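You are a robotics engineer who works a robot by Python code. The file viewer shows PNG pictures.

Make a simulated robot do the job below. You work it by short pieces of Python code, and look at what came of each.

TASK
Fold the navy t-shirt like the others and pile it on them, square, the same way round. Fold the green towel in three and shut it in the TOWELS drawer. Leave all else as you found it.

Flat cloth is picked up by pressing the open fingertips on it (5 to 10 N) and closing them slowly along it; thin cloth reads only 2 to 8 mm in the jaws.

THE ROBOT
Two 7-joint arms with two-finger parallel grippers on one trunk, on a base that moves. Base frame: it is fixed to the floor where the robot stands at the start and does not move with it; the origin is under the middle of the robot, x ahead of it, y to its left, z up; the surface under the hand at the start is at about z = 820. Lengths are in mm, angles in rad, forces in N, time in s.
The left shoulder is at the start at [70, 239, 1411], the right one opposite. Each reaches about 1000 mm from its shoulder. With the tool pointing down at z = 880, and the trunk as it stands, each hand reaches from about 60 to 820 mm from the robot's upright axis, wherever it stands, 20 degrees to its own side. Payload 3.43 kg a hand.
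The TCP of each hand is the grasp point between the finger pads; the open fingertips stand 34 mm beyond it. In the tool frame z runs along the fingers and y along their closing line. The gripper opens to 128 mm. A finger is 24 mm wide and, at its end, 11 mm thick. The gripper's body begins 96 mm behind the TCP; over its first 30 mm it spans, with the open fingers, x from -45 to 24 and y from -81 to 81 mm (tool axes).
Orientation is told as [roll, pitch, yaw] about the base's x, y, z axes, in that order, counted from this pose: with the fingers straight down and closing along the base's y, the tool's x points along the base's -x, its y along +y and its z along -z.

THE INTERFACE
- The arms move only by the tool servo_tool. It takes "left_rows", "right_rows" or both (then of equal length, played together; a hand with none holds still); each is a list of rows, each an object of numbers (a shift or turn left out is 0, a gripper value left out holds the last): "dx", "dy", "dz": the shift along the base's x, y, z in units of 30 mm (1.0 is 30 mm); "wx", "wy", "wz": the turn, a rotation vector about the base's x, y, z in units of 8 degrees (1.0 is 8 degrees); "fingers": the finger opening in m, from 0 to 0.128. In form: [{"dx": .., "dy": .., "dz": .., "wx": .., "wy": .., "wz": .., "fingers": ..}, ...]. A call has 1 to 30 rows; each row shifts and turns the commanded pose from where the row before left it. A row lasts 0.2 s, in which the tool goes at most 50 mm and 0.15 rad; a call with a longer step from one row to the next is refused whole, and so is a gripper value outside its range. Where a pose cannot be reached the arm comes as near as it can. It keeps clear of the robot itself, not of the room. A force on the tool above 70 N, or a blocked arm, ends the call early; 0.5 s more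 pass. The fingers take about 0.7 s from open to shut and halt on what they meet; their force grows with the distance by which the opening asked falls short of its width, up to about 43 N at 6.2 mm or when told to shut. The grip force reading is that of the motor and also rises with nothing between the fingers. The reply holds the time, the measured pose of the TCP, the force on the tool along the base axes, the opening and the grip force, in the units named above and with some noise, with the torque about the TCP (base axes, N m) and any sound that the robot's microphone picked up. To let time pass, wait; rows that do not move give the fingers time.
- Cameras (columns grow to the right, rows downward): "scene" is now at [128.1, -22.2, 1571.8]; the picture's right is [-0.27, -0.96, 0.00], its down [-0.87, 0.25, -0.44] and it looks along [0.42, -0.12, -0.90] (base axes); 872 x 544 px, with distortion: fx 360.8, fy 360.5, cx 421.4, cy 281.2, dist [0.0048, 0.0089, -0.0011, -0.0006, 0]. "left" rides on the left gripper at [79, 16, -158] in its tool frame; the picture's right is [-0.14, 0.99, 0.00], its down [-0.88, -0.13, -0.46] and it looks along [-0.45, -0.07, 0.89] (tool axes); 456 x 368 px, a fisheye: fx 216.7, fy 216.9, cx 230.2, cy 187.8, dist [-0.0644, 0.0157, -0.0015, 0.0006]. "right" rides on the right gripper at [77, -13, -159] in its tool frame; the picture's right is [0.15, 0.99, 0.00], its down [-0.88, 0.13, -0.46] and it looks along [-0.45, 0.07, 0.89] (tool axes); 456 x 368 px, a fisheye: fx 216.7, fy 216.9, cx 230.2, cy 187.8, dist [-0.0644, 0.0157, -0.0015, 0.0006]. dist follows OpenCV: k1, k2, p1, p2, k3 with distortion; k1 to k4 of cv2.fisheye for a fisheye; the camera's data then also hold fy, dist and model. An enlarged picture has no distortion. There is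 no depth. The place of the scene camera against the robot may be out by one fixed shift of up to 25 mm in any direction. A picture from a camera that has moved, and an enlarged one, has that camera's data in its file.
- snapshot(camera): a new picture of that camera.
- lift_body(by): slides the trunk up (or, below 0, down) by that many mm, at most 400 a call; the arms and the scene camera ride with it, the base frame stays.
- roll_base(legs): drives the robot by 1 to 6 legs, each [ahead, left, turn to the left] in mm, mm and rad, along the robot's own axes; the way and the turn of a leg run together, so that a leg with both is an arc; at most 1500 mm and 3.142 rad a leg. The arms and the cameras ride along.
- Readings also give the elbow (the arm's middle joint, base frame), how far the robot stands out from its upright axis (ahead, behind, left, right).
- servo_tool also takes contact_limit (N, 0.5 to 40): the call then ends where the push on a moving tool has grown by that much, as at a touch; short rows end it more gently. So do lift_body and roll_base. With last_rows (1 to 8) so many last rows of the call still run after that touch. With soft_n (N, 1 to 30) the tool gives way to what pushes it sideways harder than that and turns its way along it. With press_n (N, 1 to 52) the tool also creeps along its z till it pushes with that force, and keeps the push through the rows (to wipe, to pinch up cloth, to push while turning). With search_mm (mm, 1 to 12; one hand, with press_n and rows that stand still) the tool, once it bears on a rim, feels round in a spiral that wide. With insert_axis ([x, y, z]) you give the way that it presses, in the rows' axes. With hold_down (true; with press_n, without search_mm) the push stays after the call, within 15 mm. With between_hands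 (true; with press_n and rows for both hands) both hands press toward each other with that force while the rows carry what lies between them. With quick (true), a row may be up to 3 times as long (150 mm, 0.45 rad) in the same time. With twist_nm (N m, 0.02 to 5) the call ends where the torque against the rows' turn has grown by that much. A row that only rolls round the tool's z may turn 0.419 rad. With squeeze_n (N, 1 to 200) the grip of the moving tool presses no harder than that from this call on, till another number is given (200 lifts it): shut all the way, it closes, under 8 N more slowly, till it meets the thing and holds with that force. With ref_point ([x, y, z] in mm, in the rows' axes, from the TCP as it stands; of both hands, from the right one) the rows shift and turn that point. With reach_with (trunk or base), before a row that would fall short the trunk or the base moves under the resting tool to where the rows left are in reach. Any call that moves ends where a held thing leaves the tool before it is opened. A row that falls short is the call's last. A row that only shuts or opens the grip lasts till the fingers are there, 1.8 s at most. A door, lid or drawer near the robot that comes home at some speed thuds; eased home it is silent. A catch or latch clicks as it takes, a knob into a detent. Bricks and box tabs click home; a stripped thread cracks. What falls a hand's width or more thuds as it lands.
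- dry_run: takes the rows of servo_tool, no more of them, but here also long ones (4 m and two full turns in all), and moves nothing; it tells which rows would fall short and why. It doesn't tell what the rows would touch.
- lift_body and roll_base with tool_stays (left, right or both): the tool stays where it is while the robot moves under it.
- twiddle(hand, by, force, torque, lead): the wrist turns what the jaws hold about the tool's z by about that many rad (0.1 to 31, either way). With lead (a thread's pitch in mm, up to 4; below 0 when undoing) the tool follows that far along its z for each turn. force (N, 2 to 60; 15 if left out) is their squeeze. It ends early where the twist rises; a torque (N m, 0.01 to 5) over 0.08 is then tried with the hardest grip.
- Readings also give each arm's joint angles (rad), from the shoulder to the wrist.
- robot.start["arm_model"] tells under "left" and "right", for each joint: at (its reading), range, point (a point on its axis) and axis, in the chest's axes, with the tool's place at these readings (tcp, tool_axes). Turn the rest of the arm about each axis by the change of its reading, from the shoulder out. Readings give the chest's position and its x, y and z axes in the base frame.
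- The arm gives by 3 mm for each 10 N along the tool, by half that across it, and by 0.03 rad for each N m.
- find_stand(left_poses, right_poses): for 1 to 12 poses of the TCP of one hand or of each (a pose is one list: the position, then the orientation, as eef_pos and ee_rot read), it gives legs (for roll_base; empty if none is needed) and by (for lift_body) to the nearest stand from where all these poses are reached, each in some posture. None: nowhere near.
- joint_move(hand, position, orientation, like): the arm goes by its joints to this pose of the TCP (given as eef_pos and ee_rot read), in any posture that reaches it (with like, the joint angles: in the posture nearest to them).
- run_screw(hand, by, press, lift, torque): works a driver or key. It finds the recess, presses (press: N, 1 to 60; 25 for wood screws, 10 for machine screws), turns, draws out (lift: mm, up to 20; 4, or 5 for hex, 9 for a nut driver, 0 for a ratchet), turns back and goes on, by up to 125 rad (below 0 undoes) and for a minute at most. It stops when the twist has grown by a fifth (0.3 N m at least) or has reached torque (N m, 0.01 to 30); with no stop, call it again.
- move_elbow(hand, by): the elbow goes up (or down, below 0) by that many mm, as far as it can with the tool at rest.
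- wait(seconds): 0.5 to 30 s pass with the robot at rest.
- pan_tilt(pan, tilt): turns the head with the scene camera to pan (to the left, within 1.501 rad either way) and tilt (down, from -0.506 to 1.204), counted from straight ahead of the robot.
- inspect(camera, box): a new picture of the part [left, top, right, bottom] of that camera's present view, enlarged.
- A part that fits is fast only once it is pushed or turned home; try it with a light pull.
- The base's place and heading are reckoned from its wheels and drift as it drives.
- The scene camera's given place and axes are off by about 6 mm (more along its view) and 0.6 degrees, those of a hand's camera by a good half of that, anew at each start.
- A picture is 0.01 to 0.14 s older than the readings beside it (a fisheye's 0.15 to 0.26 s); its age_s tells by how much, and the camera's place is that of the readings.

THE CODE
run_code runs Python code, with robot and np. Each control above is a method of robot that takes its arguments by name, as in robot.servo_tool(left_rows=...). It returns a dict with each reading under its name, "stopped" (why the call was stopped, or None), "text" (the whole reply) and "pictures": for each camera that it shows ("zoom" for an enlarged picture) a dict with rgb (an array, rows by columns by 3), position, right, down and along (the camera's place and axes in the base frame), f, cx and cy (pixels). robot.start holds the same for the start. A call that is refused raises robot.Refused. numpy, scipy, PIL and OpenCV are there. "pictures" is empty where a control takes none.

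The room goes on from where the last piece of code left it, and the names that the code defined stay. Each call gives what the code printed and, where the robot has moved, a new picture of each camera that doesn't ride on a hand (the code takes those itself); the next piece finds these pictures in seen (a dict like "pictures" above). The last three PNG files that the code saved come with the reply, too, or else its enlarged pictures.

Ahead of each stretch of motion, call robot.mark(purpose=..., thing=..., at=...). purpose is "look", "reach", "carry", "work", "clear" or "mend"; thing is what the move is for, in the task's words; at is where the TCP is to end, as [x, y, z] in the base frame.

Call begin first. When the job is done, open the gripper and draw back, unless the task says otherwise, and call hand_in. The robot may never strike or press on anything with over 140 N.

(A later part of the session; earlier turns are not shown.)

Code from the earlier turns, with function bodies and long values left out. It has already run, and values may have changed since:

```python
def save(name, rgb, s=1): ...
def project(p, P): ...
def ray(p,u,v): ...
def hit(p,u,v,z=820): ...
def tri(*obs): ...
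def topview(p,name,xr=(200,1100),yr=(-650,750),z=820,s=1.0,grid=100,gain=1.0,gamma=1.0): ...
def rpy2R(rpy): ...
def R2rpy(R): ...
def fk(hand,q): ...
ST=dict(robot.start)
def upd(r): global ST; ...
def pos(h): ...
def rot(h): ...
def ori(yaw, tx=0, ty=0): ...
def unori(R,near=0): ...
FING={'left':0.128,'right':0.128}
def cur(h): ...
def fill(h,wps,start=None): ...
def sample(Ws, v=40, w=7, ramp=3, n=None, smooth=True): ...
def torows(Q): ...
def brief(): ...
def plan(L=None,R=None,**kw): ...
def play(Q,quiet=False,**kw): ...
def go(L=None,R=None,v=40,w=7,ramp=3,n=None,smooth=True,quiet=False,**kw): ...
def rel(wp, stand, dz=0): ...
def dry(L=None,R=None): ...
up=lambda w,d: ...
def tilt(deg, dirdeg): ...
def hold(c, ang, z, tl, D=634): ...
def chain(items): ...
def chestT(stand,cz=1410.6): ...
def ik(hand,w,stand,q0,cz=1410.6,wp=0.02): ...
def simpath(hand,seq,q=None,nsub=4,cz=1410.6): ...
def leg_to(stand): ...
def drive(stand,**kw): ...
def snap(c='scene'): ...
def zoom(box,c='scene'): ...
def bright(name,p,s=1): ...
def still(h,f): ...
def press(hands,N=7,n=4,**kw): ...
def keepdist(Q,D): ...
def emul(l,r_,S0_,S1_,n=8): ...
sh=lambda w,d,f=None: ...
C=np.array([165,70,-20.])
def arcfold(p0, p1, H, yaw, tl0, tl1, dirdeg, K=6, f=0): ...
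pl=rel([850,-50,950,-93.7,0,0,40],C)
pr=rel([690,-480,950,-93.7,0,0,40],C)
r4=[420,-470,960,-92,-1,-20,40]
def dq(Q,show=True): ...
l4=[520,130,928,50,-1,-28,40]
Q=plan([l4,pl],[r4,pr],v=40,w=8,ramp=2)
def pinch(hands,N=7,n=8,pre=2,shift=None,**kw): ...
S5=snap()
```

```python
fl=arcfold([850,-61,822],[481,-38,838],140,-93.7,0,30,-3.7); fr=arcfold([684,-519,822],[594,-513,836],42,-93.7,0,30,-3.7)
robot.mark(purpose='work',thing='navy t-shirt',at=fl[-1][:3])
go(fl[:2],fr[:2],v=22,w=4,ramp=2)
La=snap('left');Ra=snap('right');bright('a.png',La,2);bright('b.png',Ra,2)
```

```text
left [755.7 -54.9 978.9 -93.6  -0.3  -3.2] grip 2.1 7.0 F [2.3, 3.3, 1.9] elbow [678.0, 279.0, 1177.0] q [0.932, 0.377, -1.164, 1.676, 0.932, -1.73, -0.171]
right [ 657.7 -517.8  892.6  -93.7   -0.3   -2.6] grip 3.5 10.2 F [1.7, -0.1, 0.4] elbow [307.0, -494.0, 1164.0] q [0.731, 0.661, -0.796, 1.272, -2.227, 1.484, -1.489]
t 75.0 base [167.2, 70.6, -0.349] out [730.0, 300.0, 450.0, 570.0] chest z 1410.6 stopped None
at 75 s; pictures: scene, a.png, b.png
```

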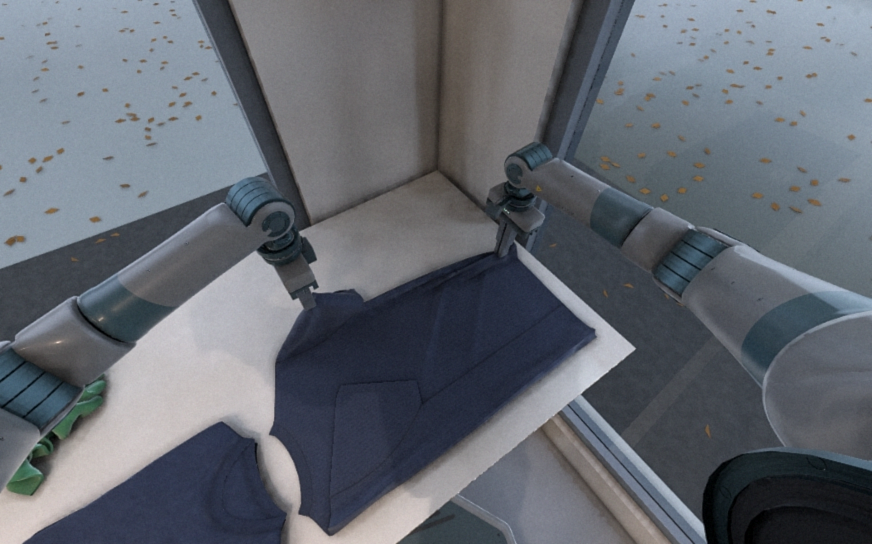

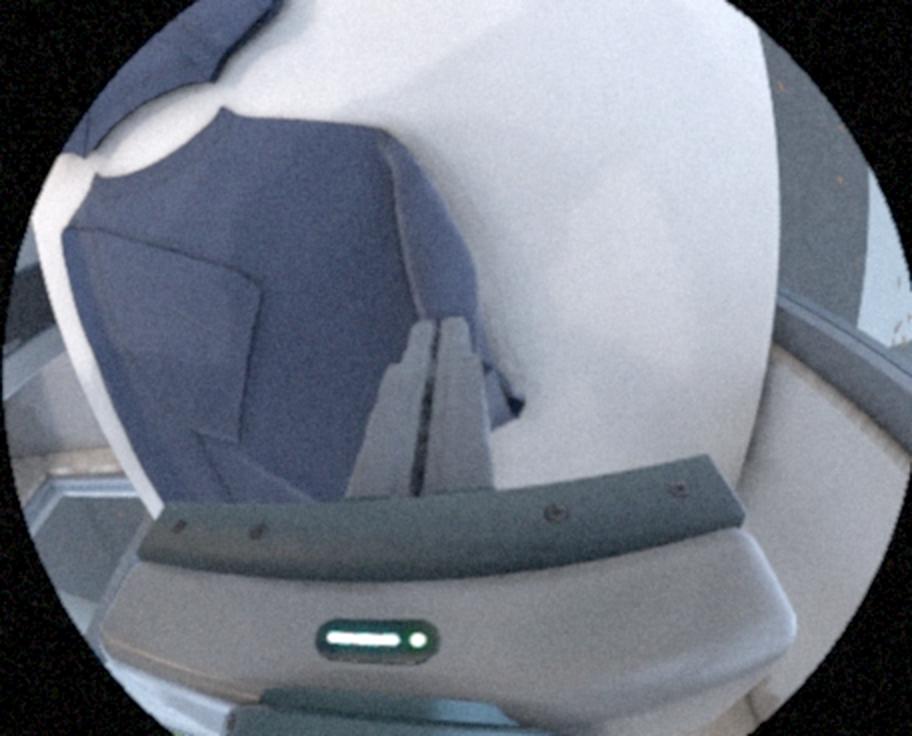

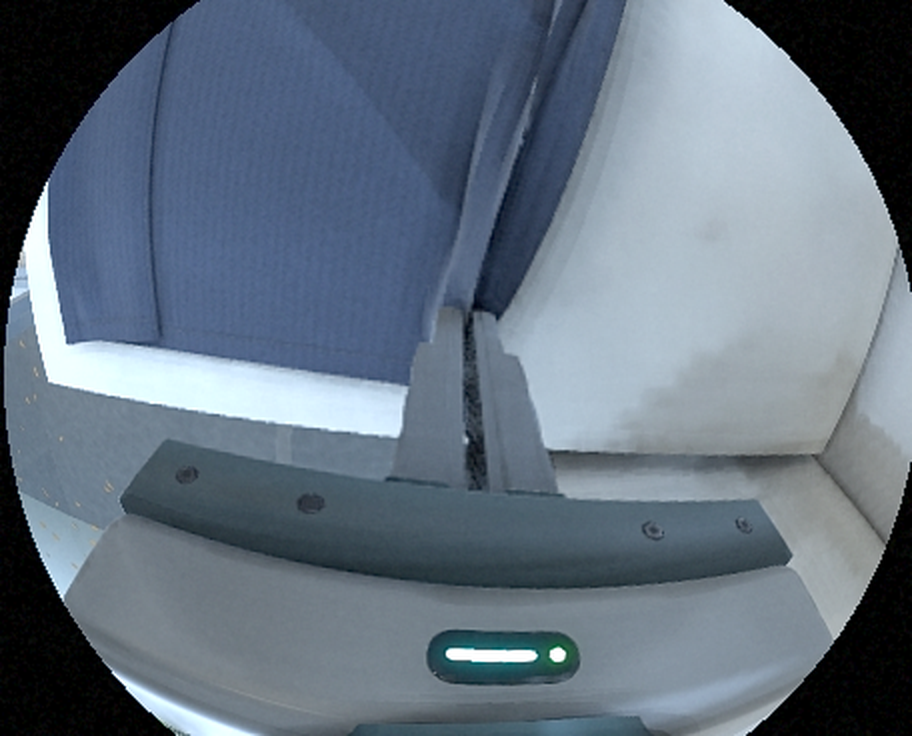

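```python
fl2=[sh(fl[2],[0,10,12]),sh(fl[3],[0,10,8]),sh(fl[4],[0,6,0]),sh(fl[5],[0,2,0])]
fr2=[sh(fr[2],[0,-2,10]),sh(fr[3],[0,-2,8]),sh(fr[4],[0,-2,2]),sh(fr[5],[0,-1,0])]
Q=plan(fl2,fr2,v=26,w=4,ramp=2)
if dq(Q):
    play(Q)
    La=snap('left');Ra=snap('right');bright('a.png',La,2);bright('b.png',Ra,2)
    S5=snap();topview(S5,'top.png',gain=1.2,gamma=0.7,xr=(250,900),yr=(-700,300),grid=50,s=1.4,z=824)
```

```text
17 every row is in reach
left [463.4 -34.6 868.3 -93.7  -2.2 -29.9] grip 2.1 6.6 F [2.4, 2.2, 3.2] elbow [631.0, 140.0, 1148.0] q [0.958, 0.021, -2.208, 2.086, 0.449, -1.876, 1.035]
right [ 576.2 -512.6  865.6  -93.7   -1.8  -30.3] grip 3.4 9.4 F [1.1, -0.8, 1.3] elbow [126.0, -518.0, 1150.0] q [0.241, 0.92, -0.614, 1.702, -2.374, 0.88, -1.326]
t 79.0 base [167.2, 70.6, -0.349] out [610.0, 300.0, 310.0, 660.0] chest z 1409.7 stopped None
at 79 s; pictures: scene, a.png, b.png, top.png
```

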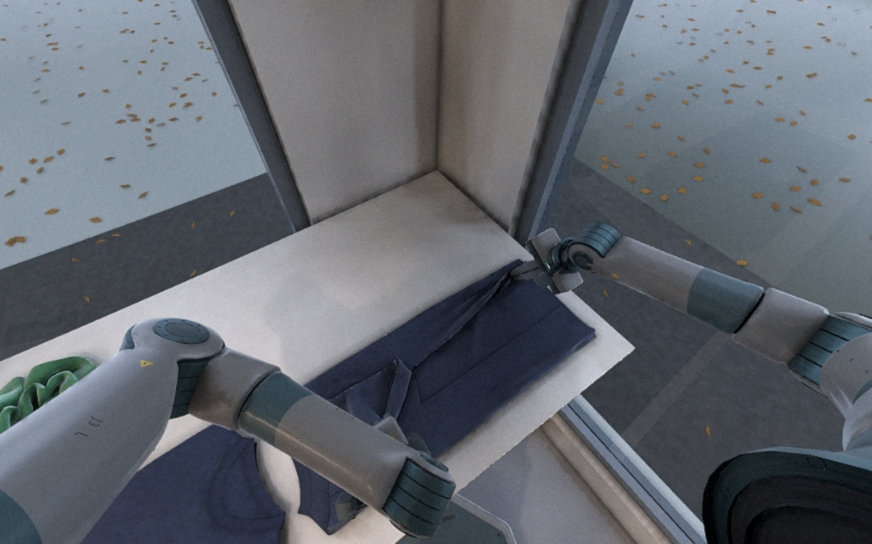

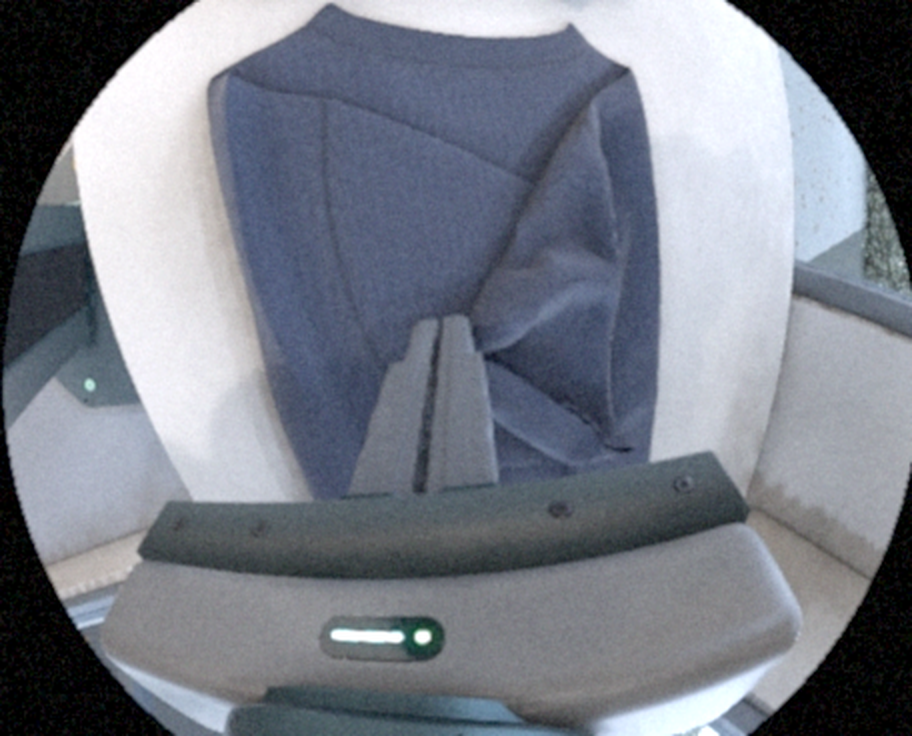

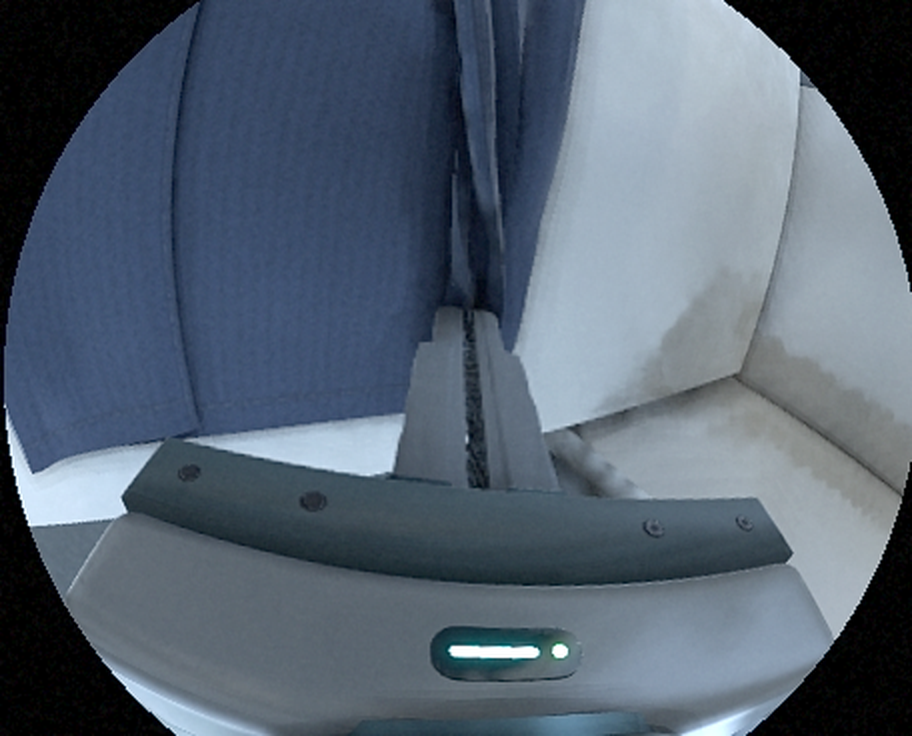

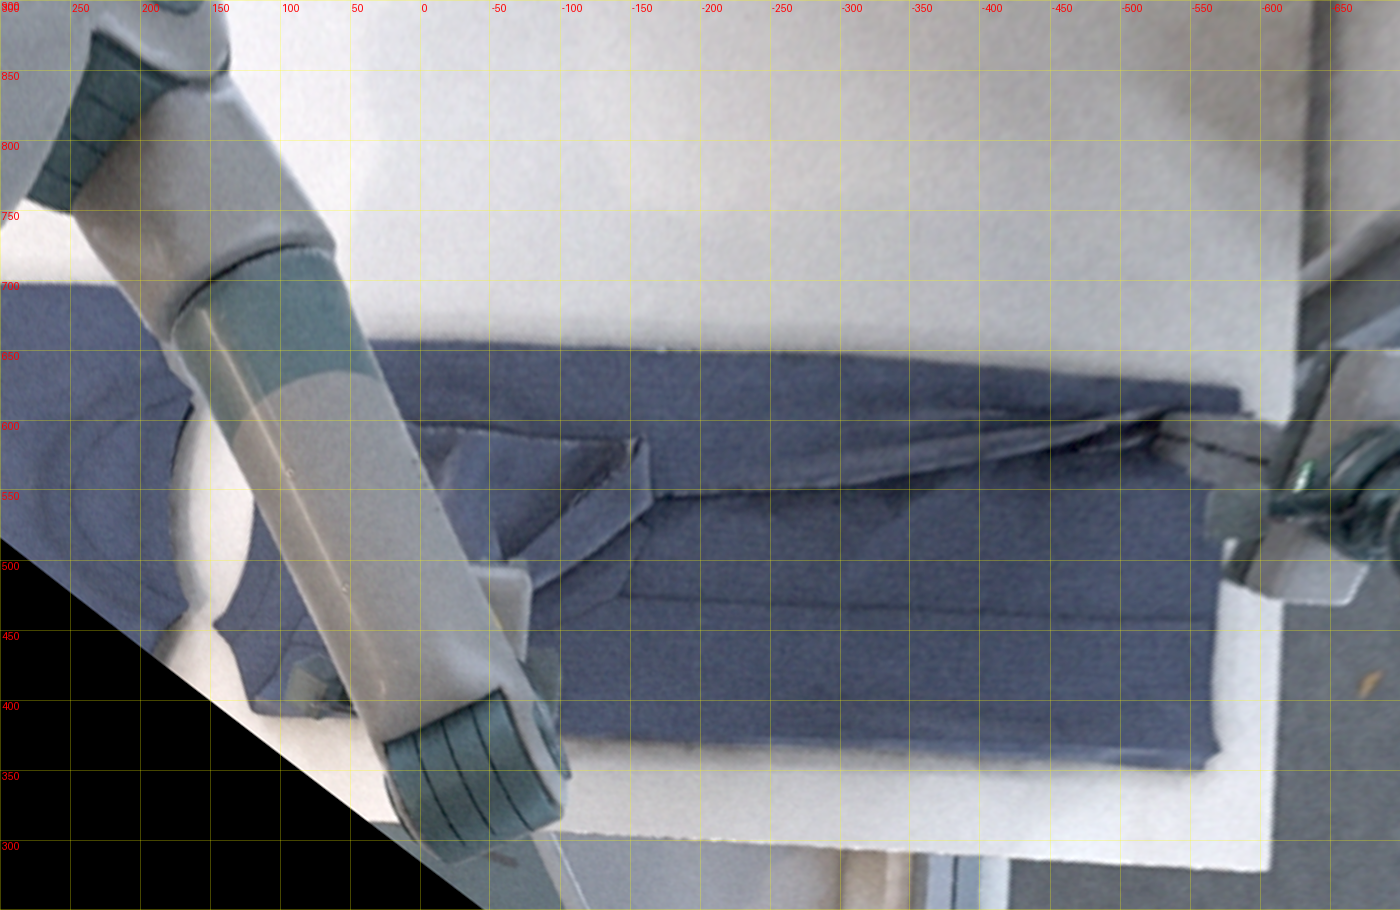

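```python
bright('a.png',zoom([330,330,470,430]));bright('b.png',zoom([440,230,600,340]));bright('c.png',zoom([200,100,340,250],'left'),1.6)
```

```text
at 79 s; pictures: a.png, b.png, c.png
```

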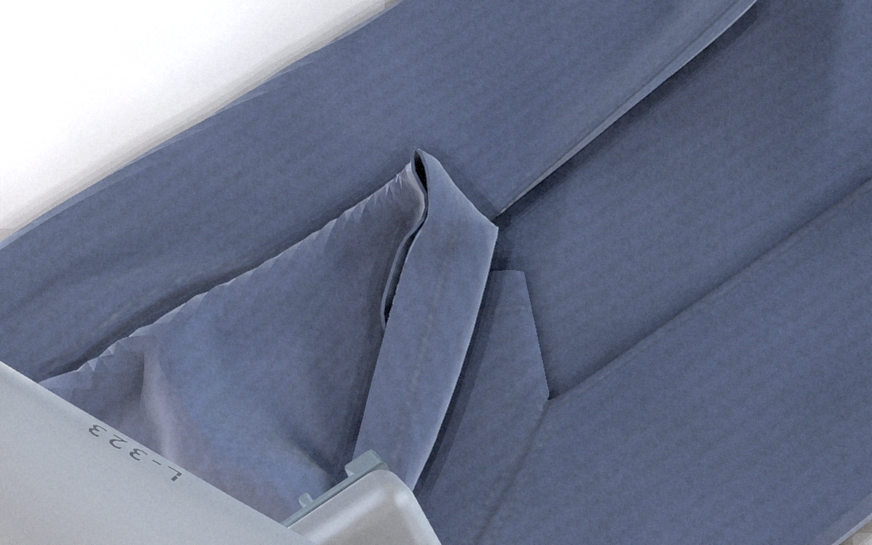

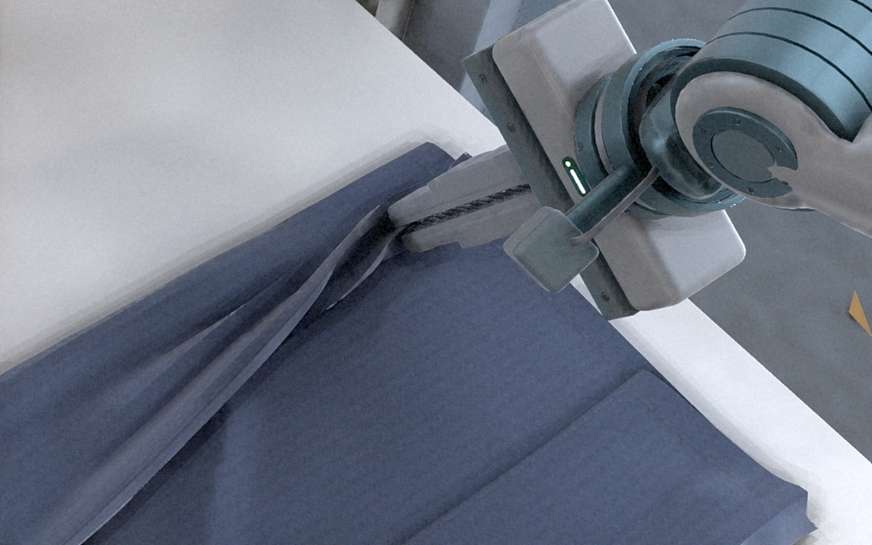

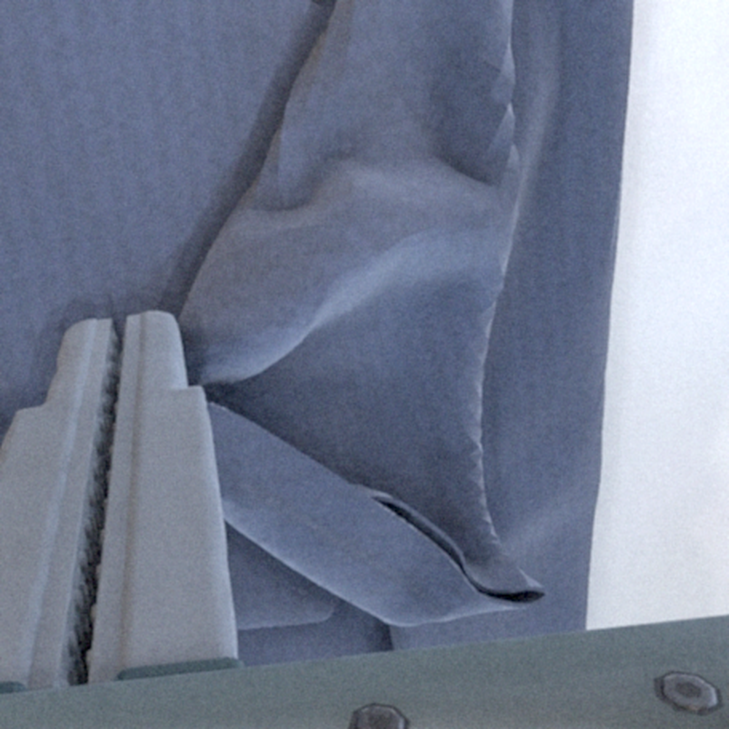

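```python
l=cur('left');r_=cur('right')
l2=sh(l,[0,0,4],20); r2=sh(r_,[0,0,3],20)
l3=sh(l2,[-42,3,2],20); r3_=sh(r2,[-50,3,2],20)
l4=[425,-25,915,-93.7,-1.5,-22,30]; r4=[510,-495,915,-93.7,-1.5,-22,30]
Q={'left':np.array([l,l2,l2,l2]),'right':np.array([r_,r2,r2,r2])}
Q2=sample({'left':np.array([l2,l3,l4]),'right':np.array([r2,r3_,r4])},v=14,ramp=2)
Q={h:np.vstack([Q[h],Q2[h][1:]]) for h in Q}
if dq(Q):
    robot.mark(purpose='clear',thing='navy t-shirt',at=l4[:3])
    play(Q)
    La=snap('left');Ra=snap('right');bright('a.png',La,2);bright('b.png',Ra,2)
    S5=snap();topview(S5,'top.png',gain=1.2,gamma=0.7,xr=(250,900),yr=(-700,300),grid=50,s=1.4,z=824)
```

```text
13 every row is in reach
left [425.5 -25.4 914.5 -94.   -1.2 -21.9] grip 29.1 0.0 F [2.3, 2.6, 2.5] elbow [636.0, 135.0, 1158.0] q [0.979, 0.019, -2.117, 2.238, 0.602, -1.911, 1.07]
right [ 510.7 -495.1  915.3  -93.9   -1.8  -21.9] grip 30.2 0.1 F [1.0, -0.8, 0.1] elbow [92.0, -542.0, 1193.0] q [0.182, 1.056, -0.571, 1.943, -2.316, 1.094, -1.21]
t 82.4 base [167.1, 70.6, -0.349] out [550.0, 300.0, 310.0, 690.0] chest z 1410.6 stopped None
at 82 s; pictures: scene, a.png, b.png, top.png
```

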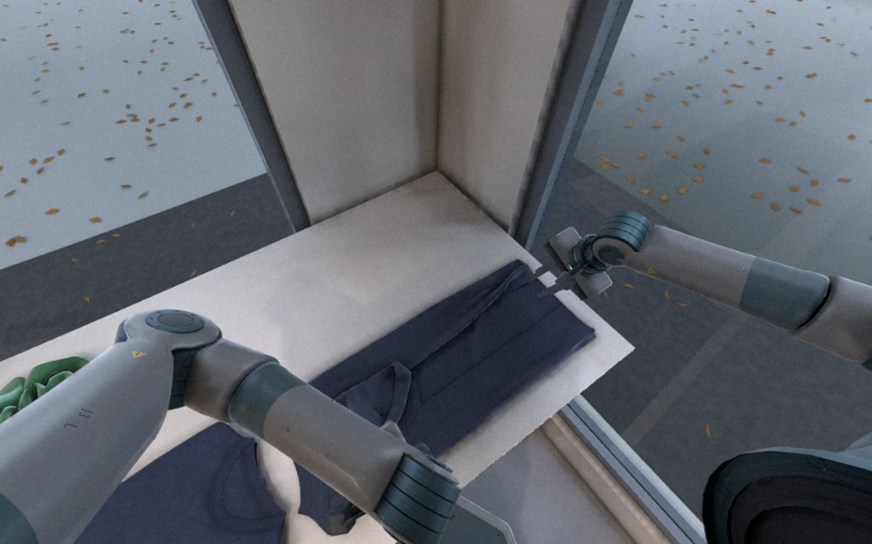

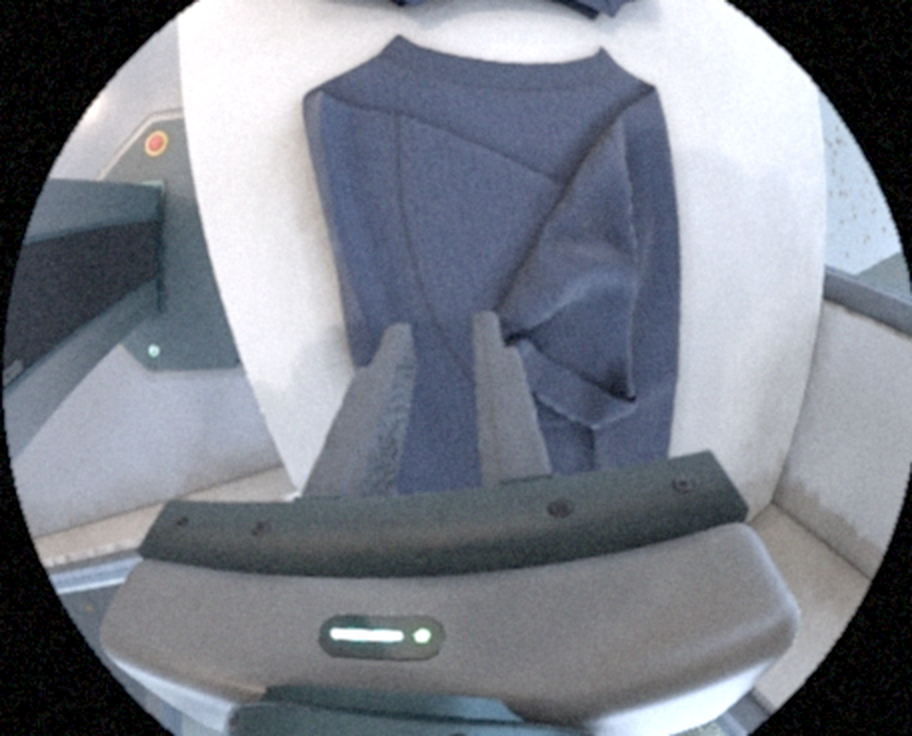

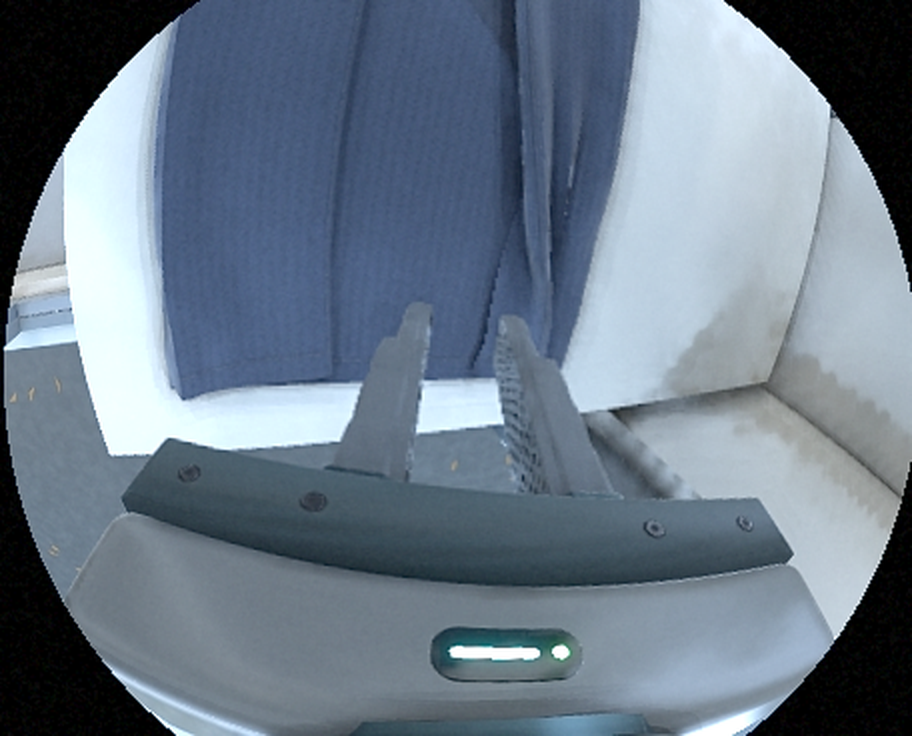

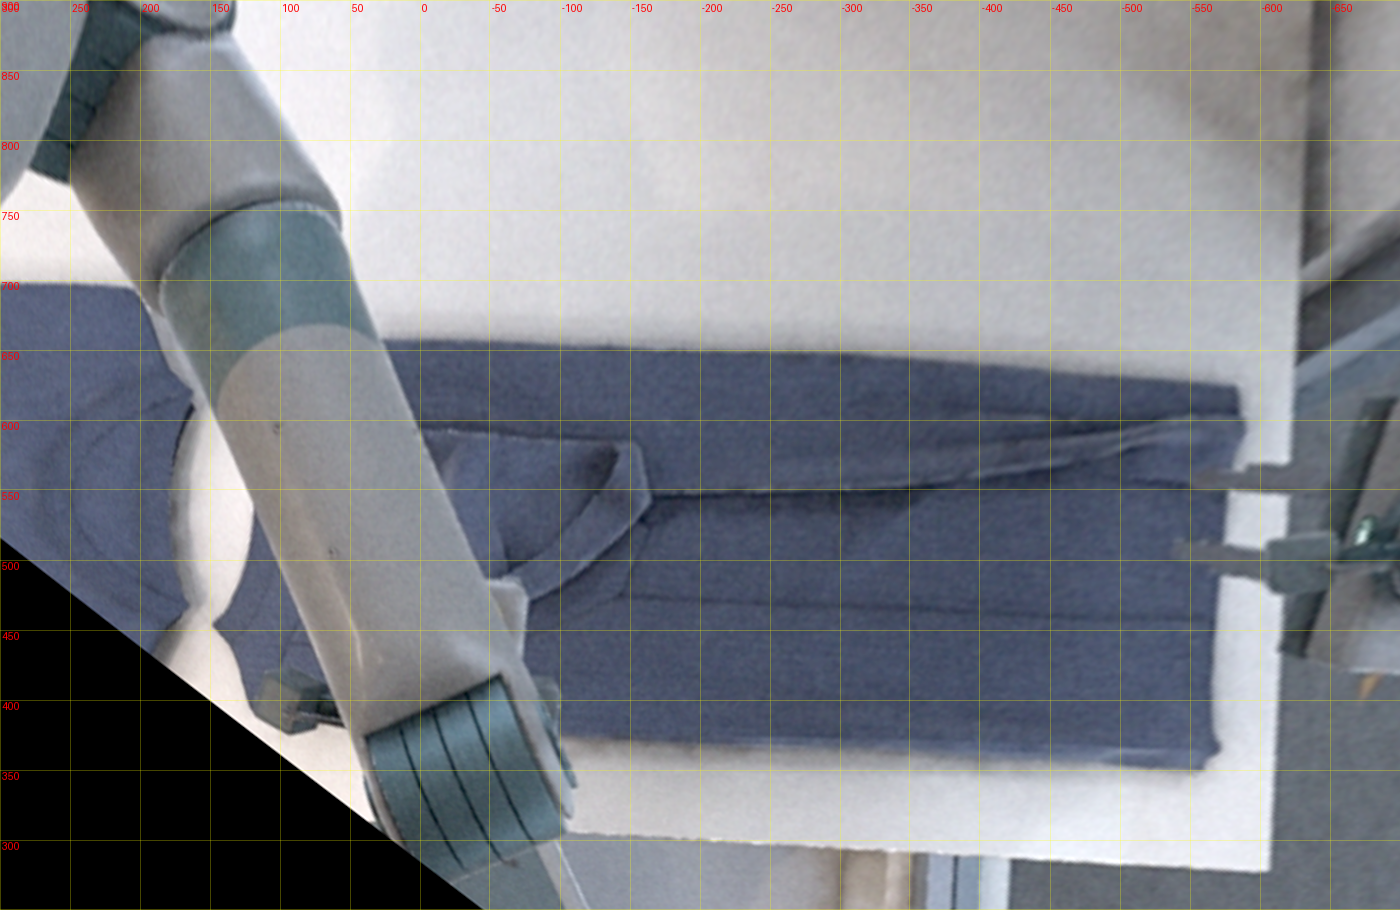

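```python
bright('a.png',zoom([220,50,350,230],'left'),1.8);bright('b.png',zoom([400,240,560,390]),1.3)
topview(La,'c.png',gain=1.2,gamma=0.7,xr=(330,720),yr=(-250,200),grid=50,s=2.2,z=827)
```

```text
at 82 s; pictures: a.png, b.png, c.png
```

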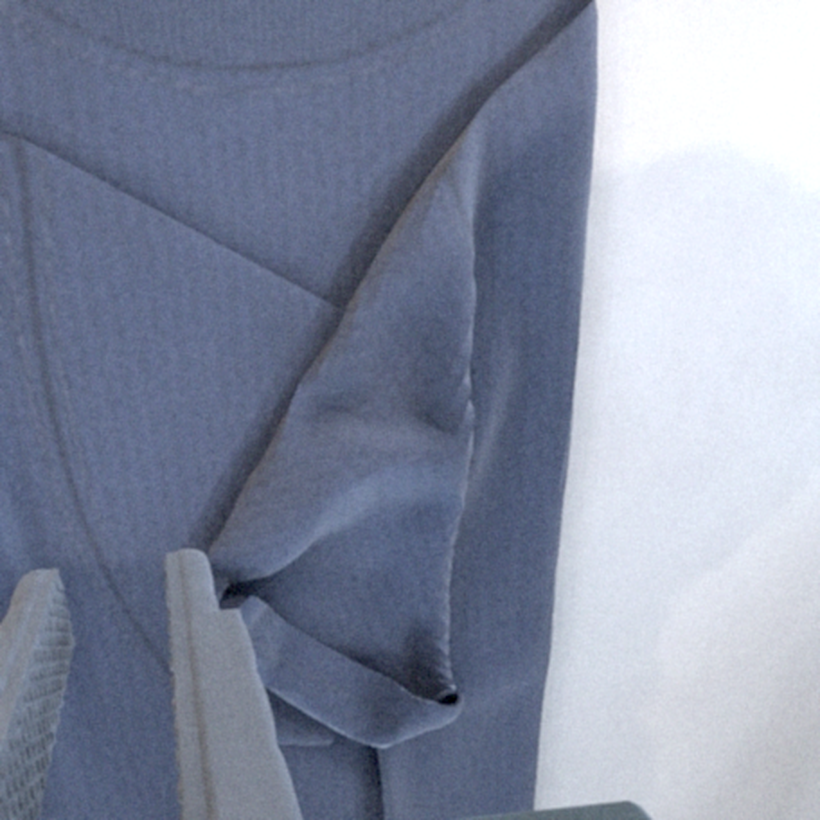

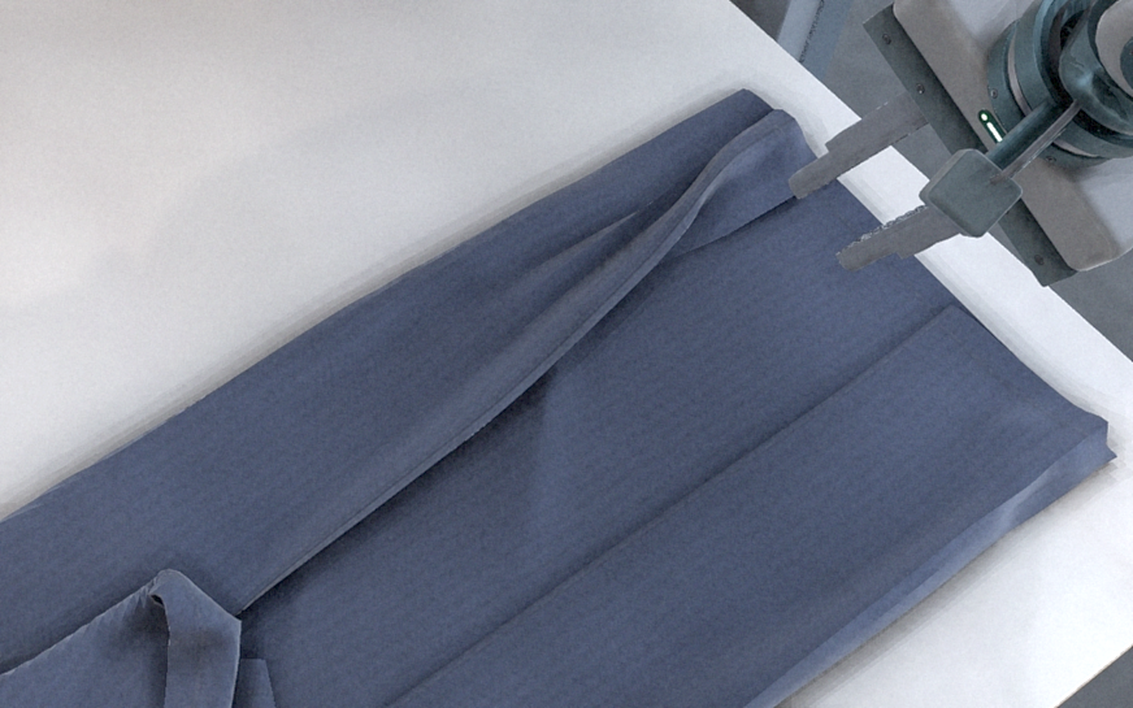

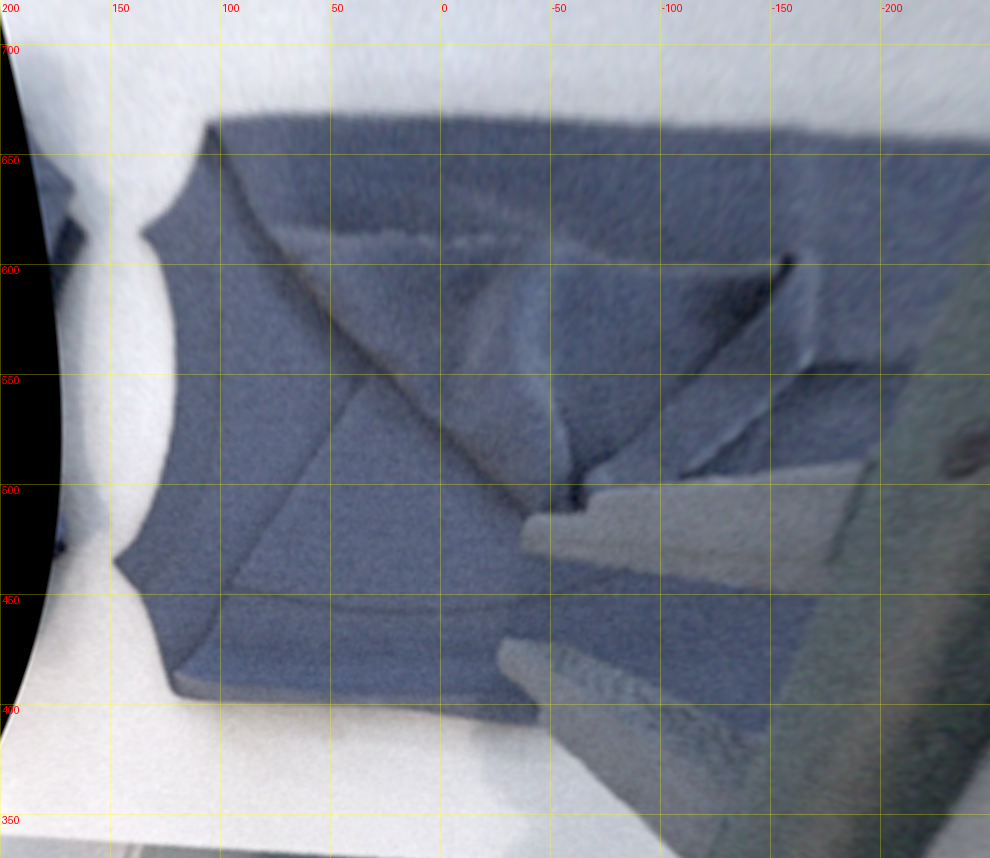

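```python
D1=np.array([180,20,-50.]); D2=np.array([196,290,-50.])
ax=86.6
def halfplan(yl,yr,xl=590,xr=392):
    gL=[xl,-528,858,yl,0,0,66]; gR=[xr,-510,858,yr,0,0,66]
    seq=[((sh(gL,[0,60,90]),sh(gR,[0,60,90])),D1),((gL,gR),D1),((sh(gL,[2,33,0]),sh(gR,[2,33,0])),D1),((sh(gL,[5,80,130]),sh(gR,[5,80,130])),D1),((sh(gL,[9,150,190]),sh(gR,[9,150,190])),D1)]
    t=tilt(25,ax+180); e=lambda g:[g[0]+33,g[1]+565,872,g[3],t[0],t[1],0]
    seq+=[((e(gL),e(gR)),D2)]
    return seq
for yl,yr in [(-183.4,-183.4),(-183.4,-3.4),(-183.4,-15),(-3.4,-3.4)]:
    Ls,Rs=chain(halfplan(yl,yr)); print(yl,yr); dry([[600,-40,930,-110,0,-10,50]]+Ls,[[560,-400,930,-90,0,-10,50]]+Rs)
```

```text
-183.4 -183.4
every row is in reach
-183.4 -3.4
every row is in reach
-183.4 -15
every row is in reach
-3.4 -3.4
every row is in reach
at 82 s; pictures: scene
```

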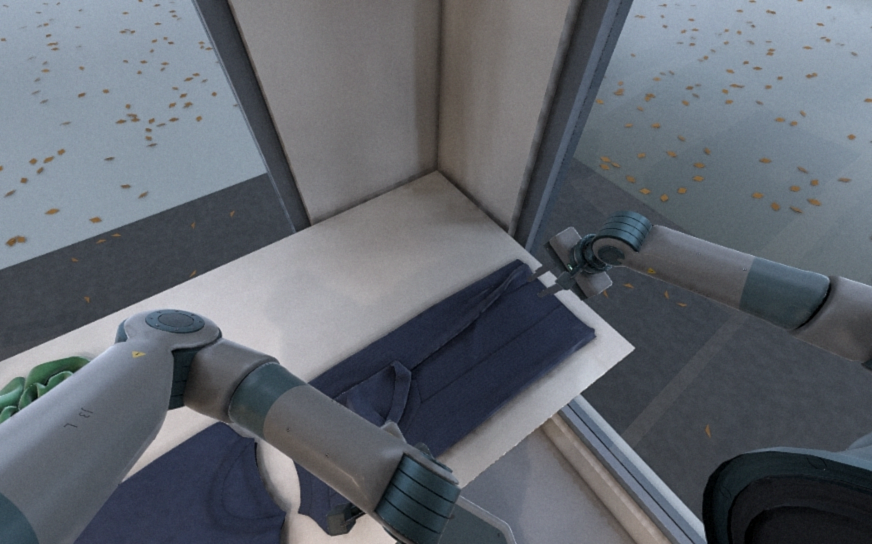

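```python
yw=-183.4
pl=rel([592,-465,950,yw,0,0,66],D1); pr=rel([392,-450,950,yw,0,0,66],D1); print(np.array([pl,pr]))
Q=plan([[600,-70,935,-115,0,-10,50],pl],[[550,-410,935,-115,0,-10,50],pr],v=40,w=8,ramp=2)
robot.mark(purpose='reach',thing='navy t-shirt',at=[590,-528,858])
if dq(Q):
    play(Q)
    el=np.array(ST['right_elbow'][:2])-ST['robot x, y, heading'][:2]; a=np.radians(-30); print('elbow after turn',np.array([[np.cos(a),-np.sin(a)],[np.sin(a),np.cos(a)]])@el+D1[:2],np.linalg.norm(el))
```

```text
[[ 766.4 -143.4  950.  -153.4    0.     0.    66. ]
 [ 585.7 -230.4  950.  -153.4    0.     0.    66. ]]
12 every row is in reach
left [ 766.4 -143.2  950.2 -153.4   -0.1    0.1] grip 66.1 0.0 F [3.6, 5.7, 3.2] elbow [725.0, 166.0, 1326.0] q [1.396, 0.164, -1.927, 1.321, 1.487, -1.157, -1.121]
right [ 585.6 -230.9  950.  -153.3    0.2   -0.1] grip 65.3 0.0 F [1.9, -0.7, 0.4] elbow [325.0, -439.0, 1117.0] q [0.661, 0.513, -0.993, 1.965, -2.29, 1.843, 0.295]
t 86.2 base [167.1, 70.6, -0.349] out [720.0, 300.0, 360.0, 510.0] chest z 1411.2 stopped None
elbow after turn [  61.9 -500.3] 533.502174316094
at 86 s; pictures: scene
```

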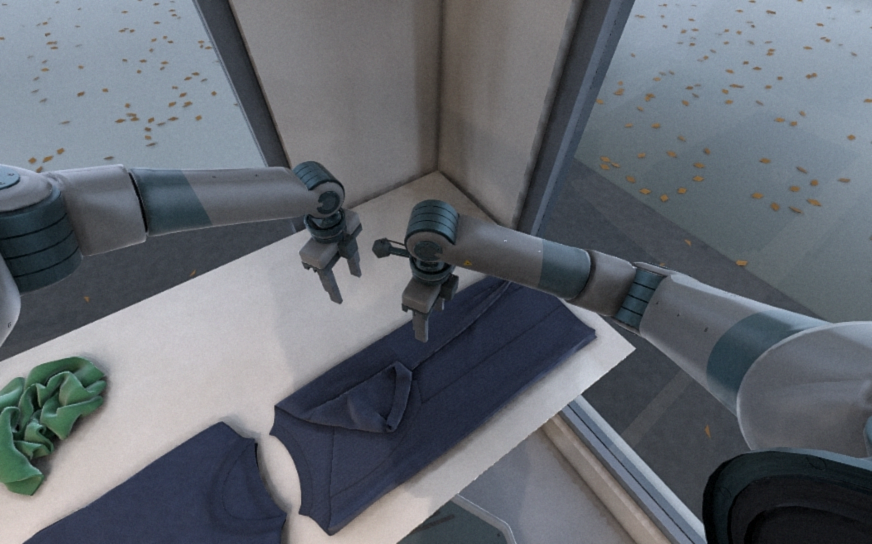

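```python
S6=snap();topview(S6,'c.png',gain=1.2,gamma=0.7,xr=(250,900),yr=(-700,300),grid=50,s=1.4,z=826)
drive(D1)
upd(robot.pan_tilt(pan=0.2,tilt=1.1))
La=snap('left');Ra=snap('right')
topview(La,'a.png',gain=1.2,gamma=0.7,xr=(280,760),yr=(-700,-200),grid=50,s=2,z=825)
topview(Ra,'b.png',gain=1.2,gamma=0.7,xr=(280,760),yr=(-700,-200),grid=50,s=2,z=825)
```

```text
leg [40.04489612972084, -34.44346604483769, -0.5236646259971648]
left [ 590.5 -465.7  949.7 -183.4    0.1    0.1] grip 66.1 0.1 F [5.8, 3.1, 3.5] elbow [710.0, -177.0, 1326.0] q [1.396, 0.164, -1.927, 1.321, 1.487, -1.157, -1.121]
right [ 390.  -451.3  949.  -183.4    0.1   -0.1] grip 65.3 0.0 F [1.9, -1.3, 0.5] elbow [60.0, -500.0, 1117.1] q [0.66, 0.515, -0.995, 1.963, -2.292, 1.841, 0.293]
t 88.5 base [179.8, 18.4, -0.872] out [720.0, 300.0, 360.0, 510.0] chest z 1411.2 stopped None
at 90 s; pictures: scene, c.png, a.png, b.png
```

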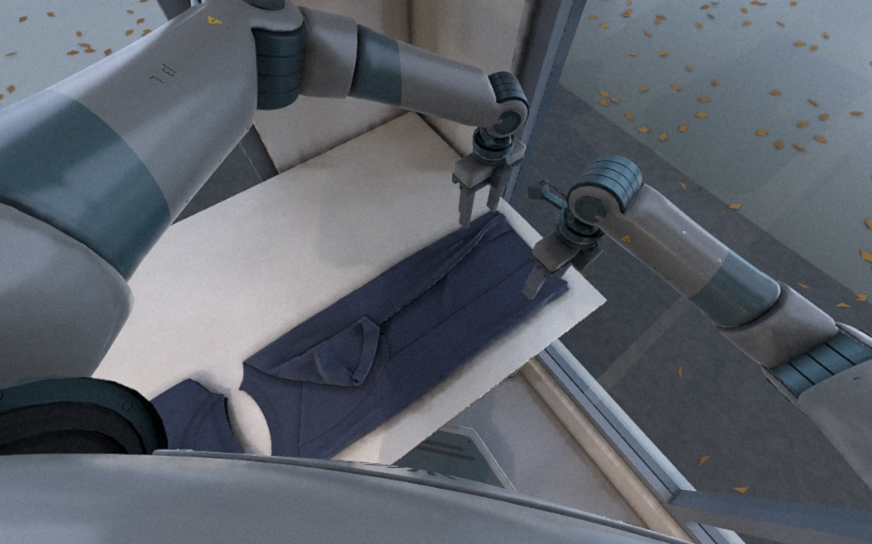

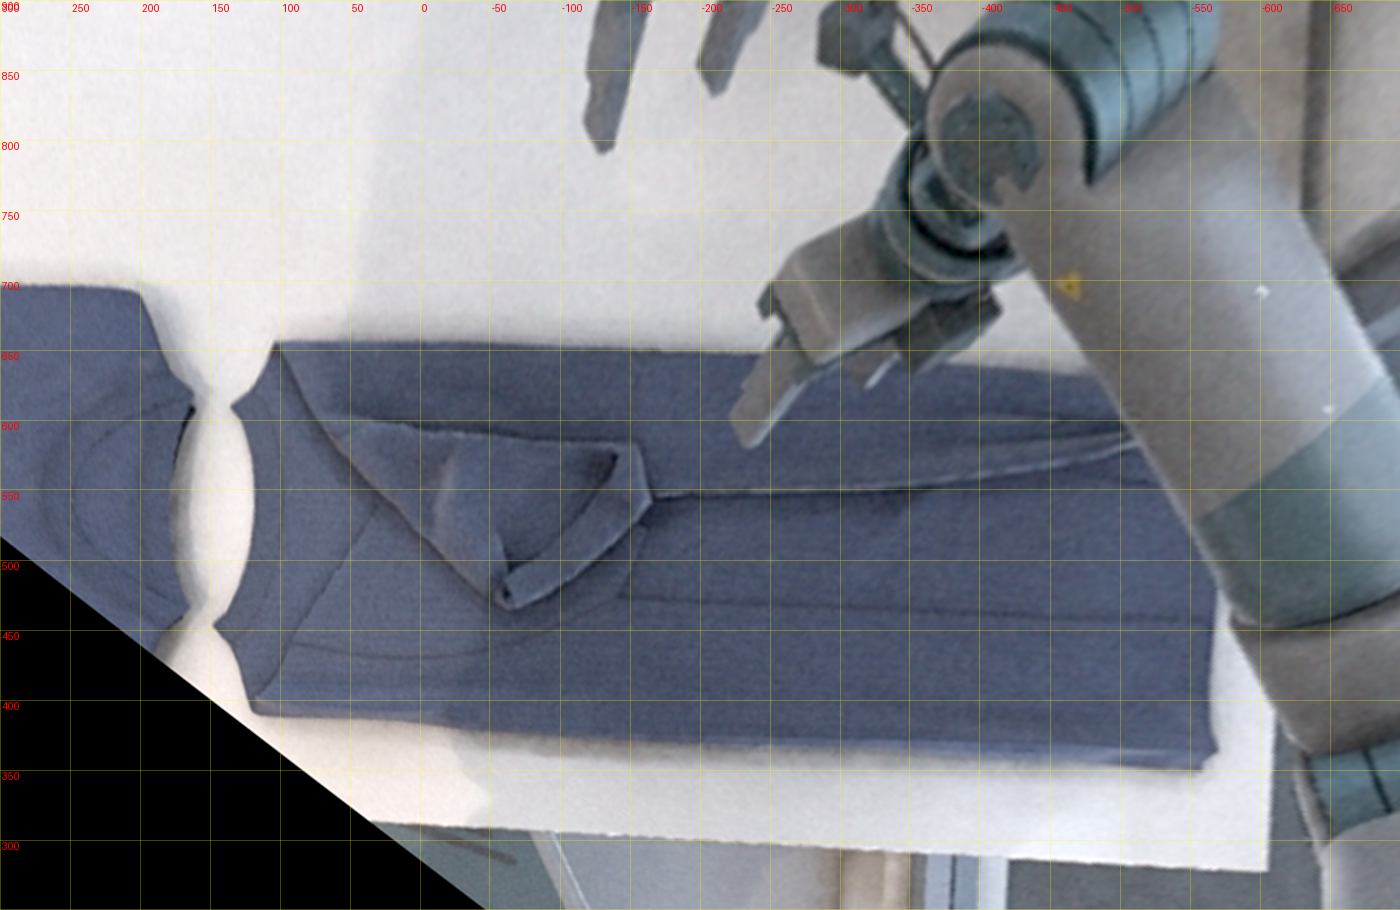

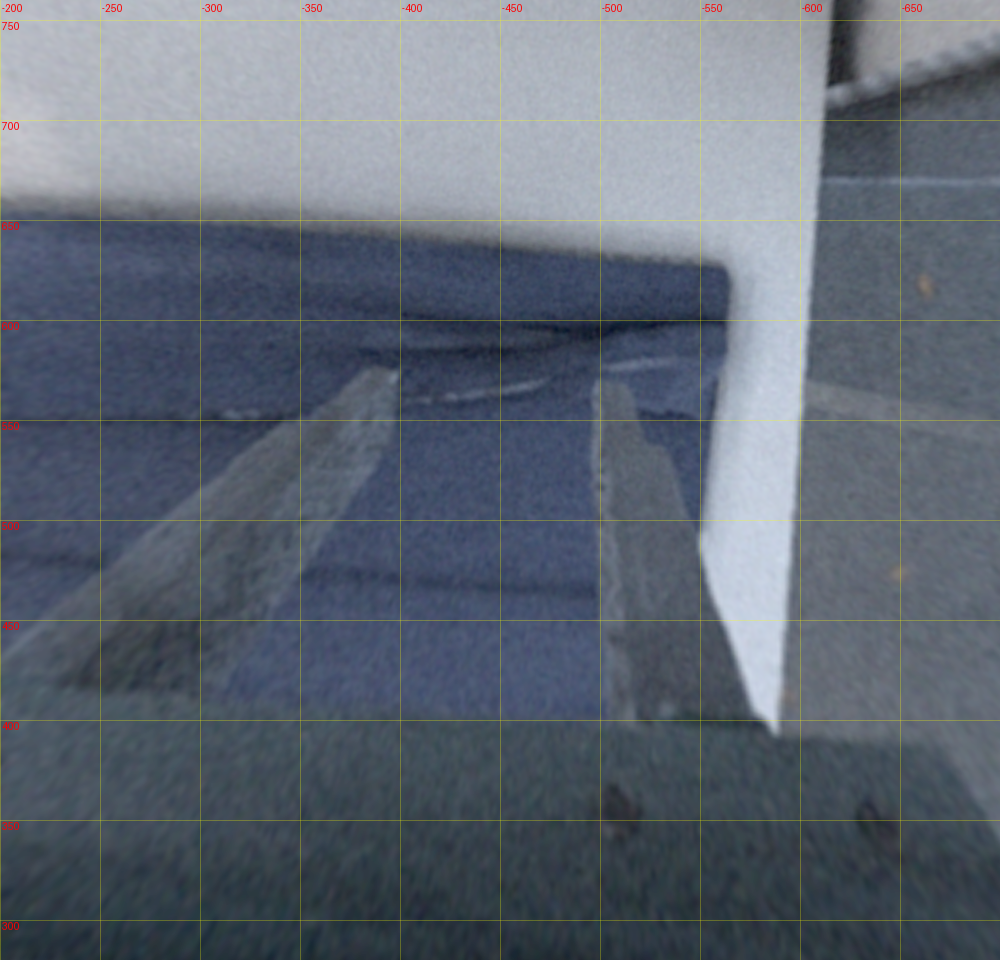

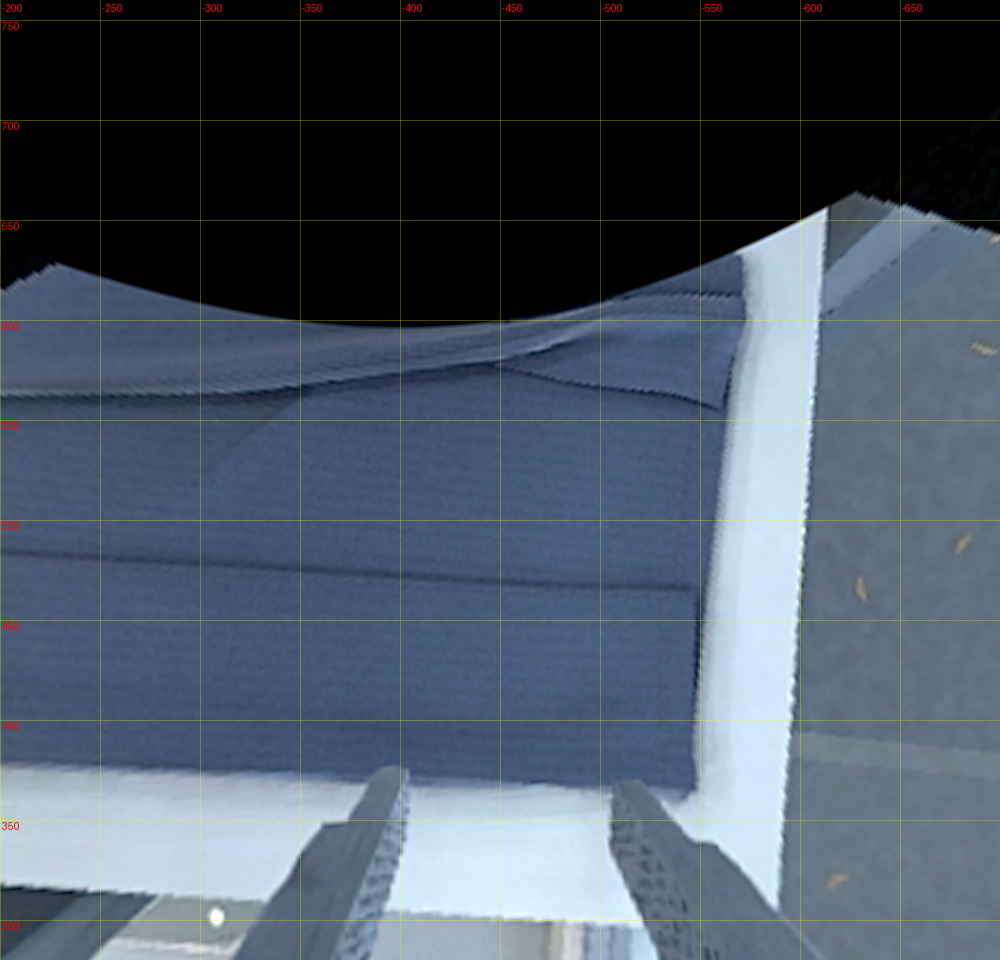

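```python
Q=plan([[594,-512,895,yw,0,0,66],[594,-518,866,yw,0,0,66]],[[400,-497,895,yw,0,0,66],[400,-503,864,yw,0,0,66]],v=20,ramp=2)
if dq(Q):
    play(Q)
    pinch(['left','right'],N=8,n=12,pre=4,shift={'left':[1,26],'right':[1,26]})
    bright('a.png',zoom([140,100,320,280],'left'),1.5); bright('b.png',zoom([140,100,320,280],'right'),1.5)
    bright('c.png',zoom([430,180,620,320]))
```

```text
8 every row is in reach
left [ 593.4 -518.4  866.6 -183.4    0.     0.1] grip 66.1 0.1 F [6.2, 2.6, 3.5] elbow [633.0, -214.0, 1257.0] q [1.225, -0.03, -1.895, 0.84, 1.504, -1.11, -1.386]
right [ 399.6 -503.4  864.2 -183.3    0.1   -0.1] grip 65.3 0.1 F [1.6, -1.6, 0.4] elbow [59.0, -503.0, 1120.0] q [0.674, 0.525, -1.089, 1.681, -2.32, 1.583, 0.14]
t 92.6 base [179.8, 18.4, -0.872] out [760.0, 300.0, 300.0, 510.0] chest z 1410.9 stopped None
[]
left [ 594.4 -492.7  862.1 -183.5   -0.2    0.2] grip 9.0 33.2 F [6.2, 2.0, 7.5] elbow [659.0, -196.0, 1258.0] q [1.23, 0.045, -1.908, 0.986, 1.461, -1.089, -1.302]
right [ 401.5 -478.   858.9 -183.5   -0.1   -0.2] grip 7.7 18.8 F [1.8, -3.5, 7.0] elbow [62.0, -495.0, 1111.0] q [0.651, 0.508, -1.108, 1.716, -2.349, 1.593, 0.192]
t 96.4 base [179.8, 18.3, -0.872] out [740.0, 300.0, 310.0, 500.0] chest z 1410.9 stopped None
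at 96 s; pictures: scene, a.png, b.png, c.png
```

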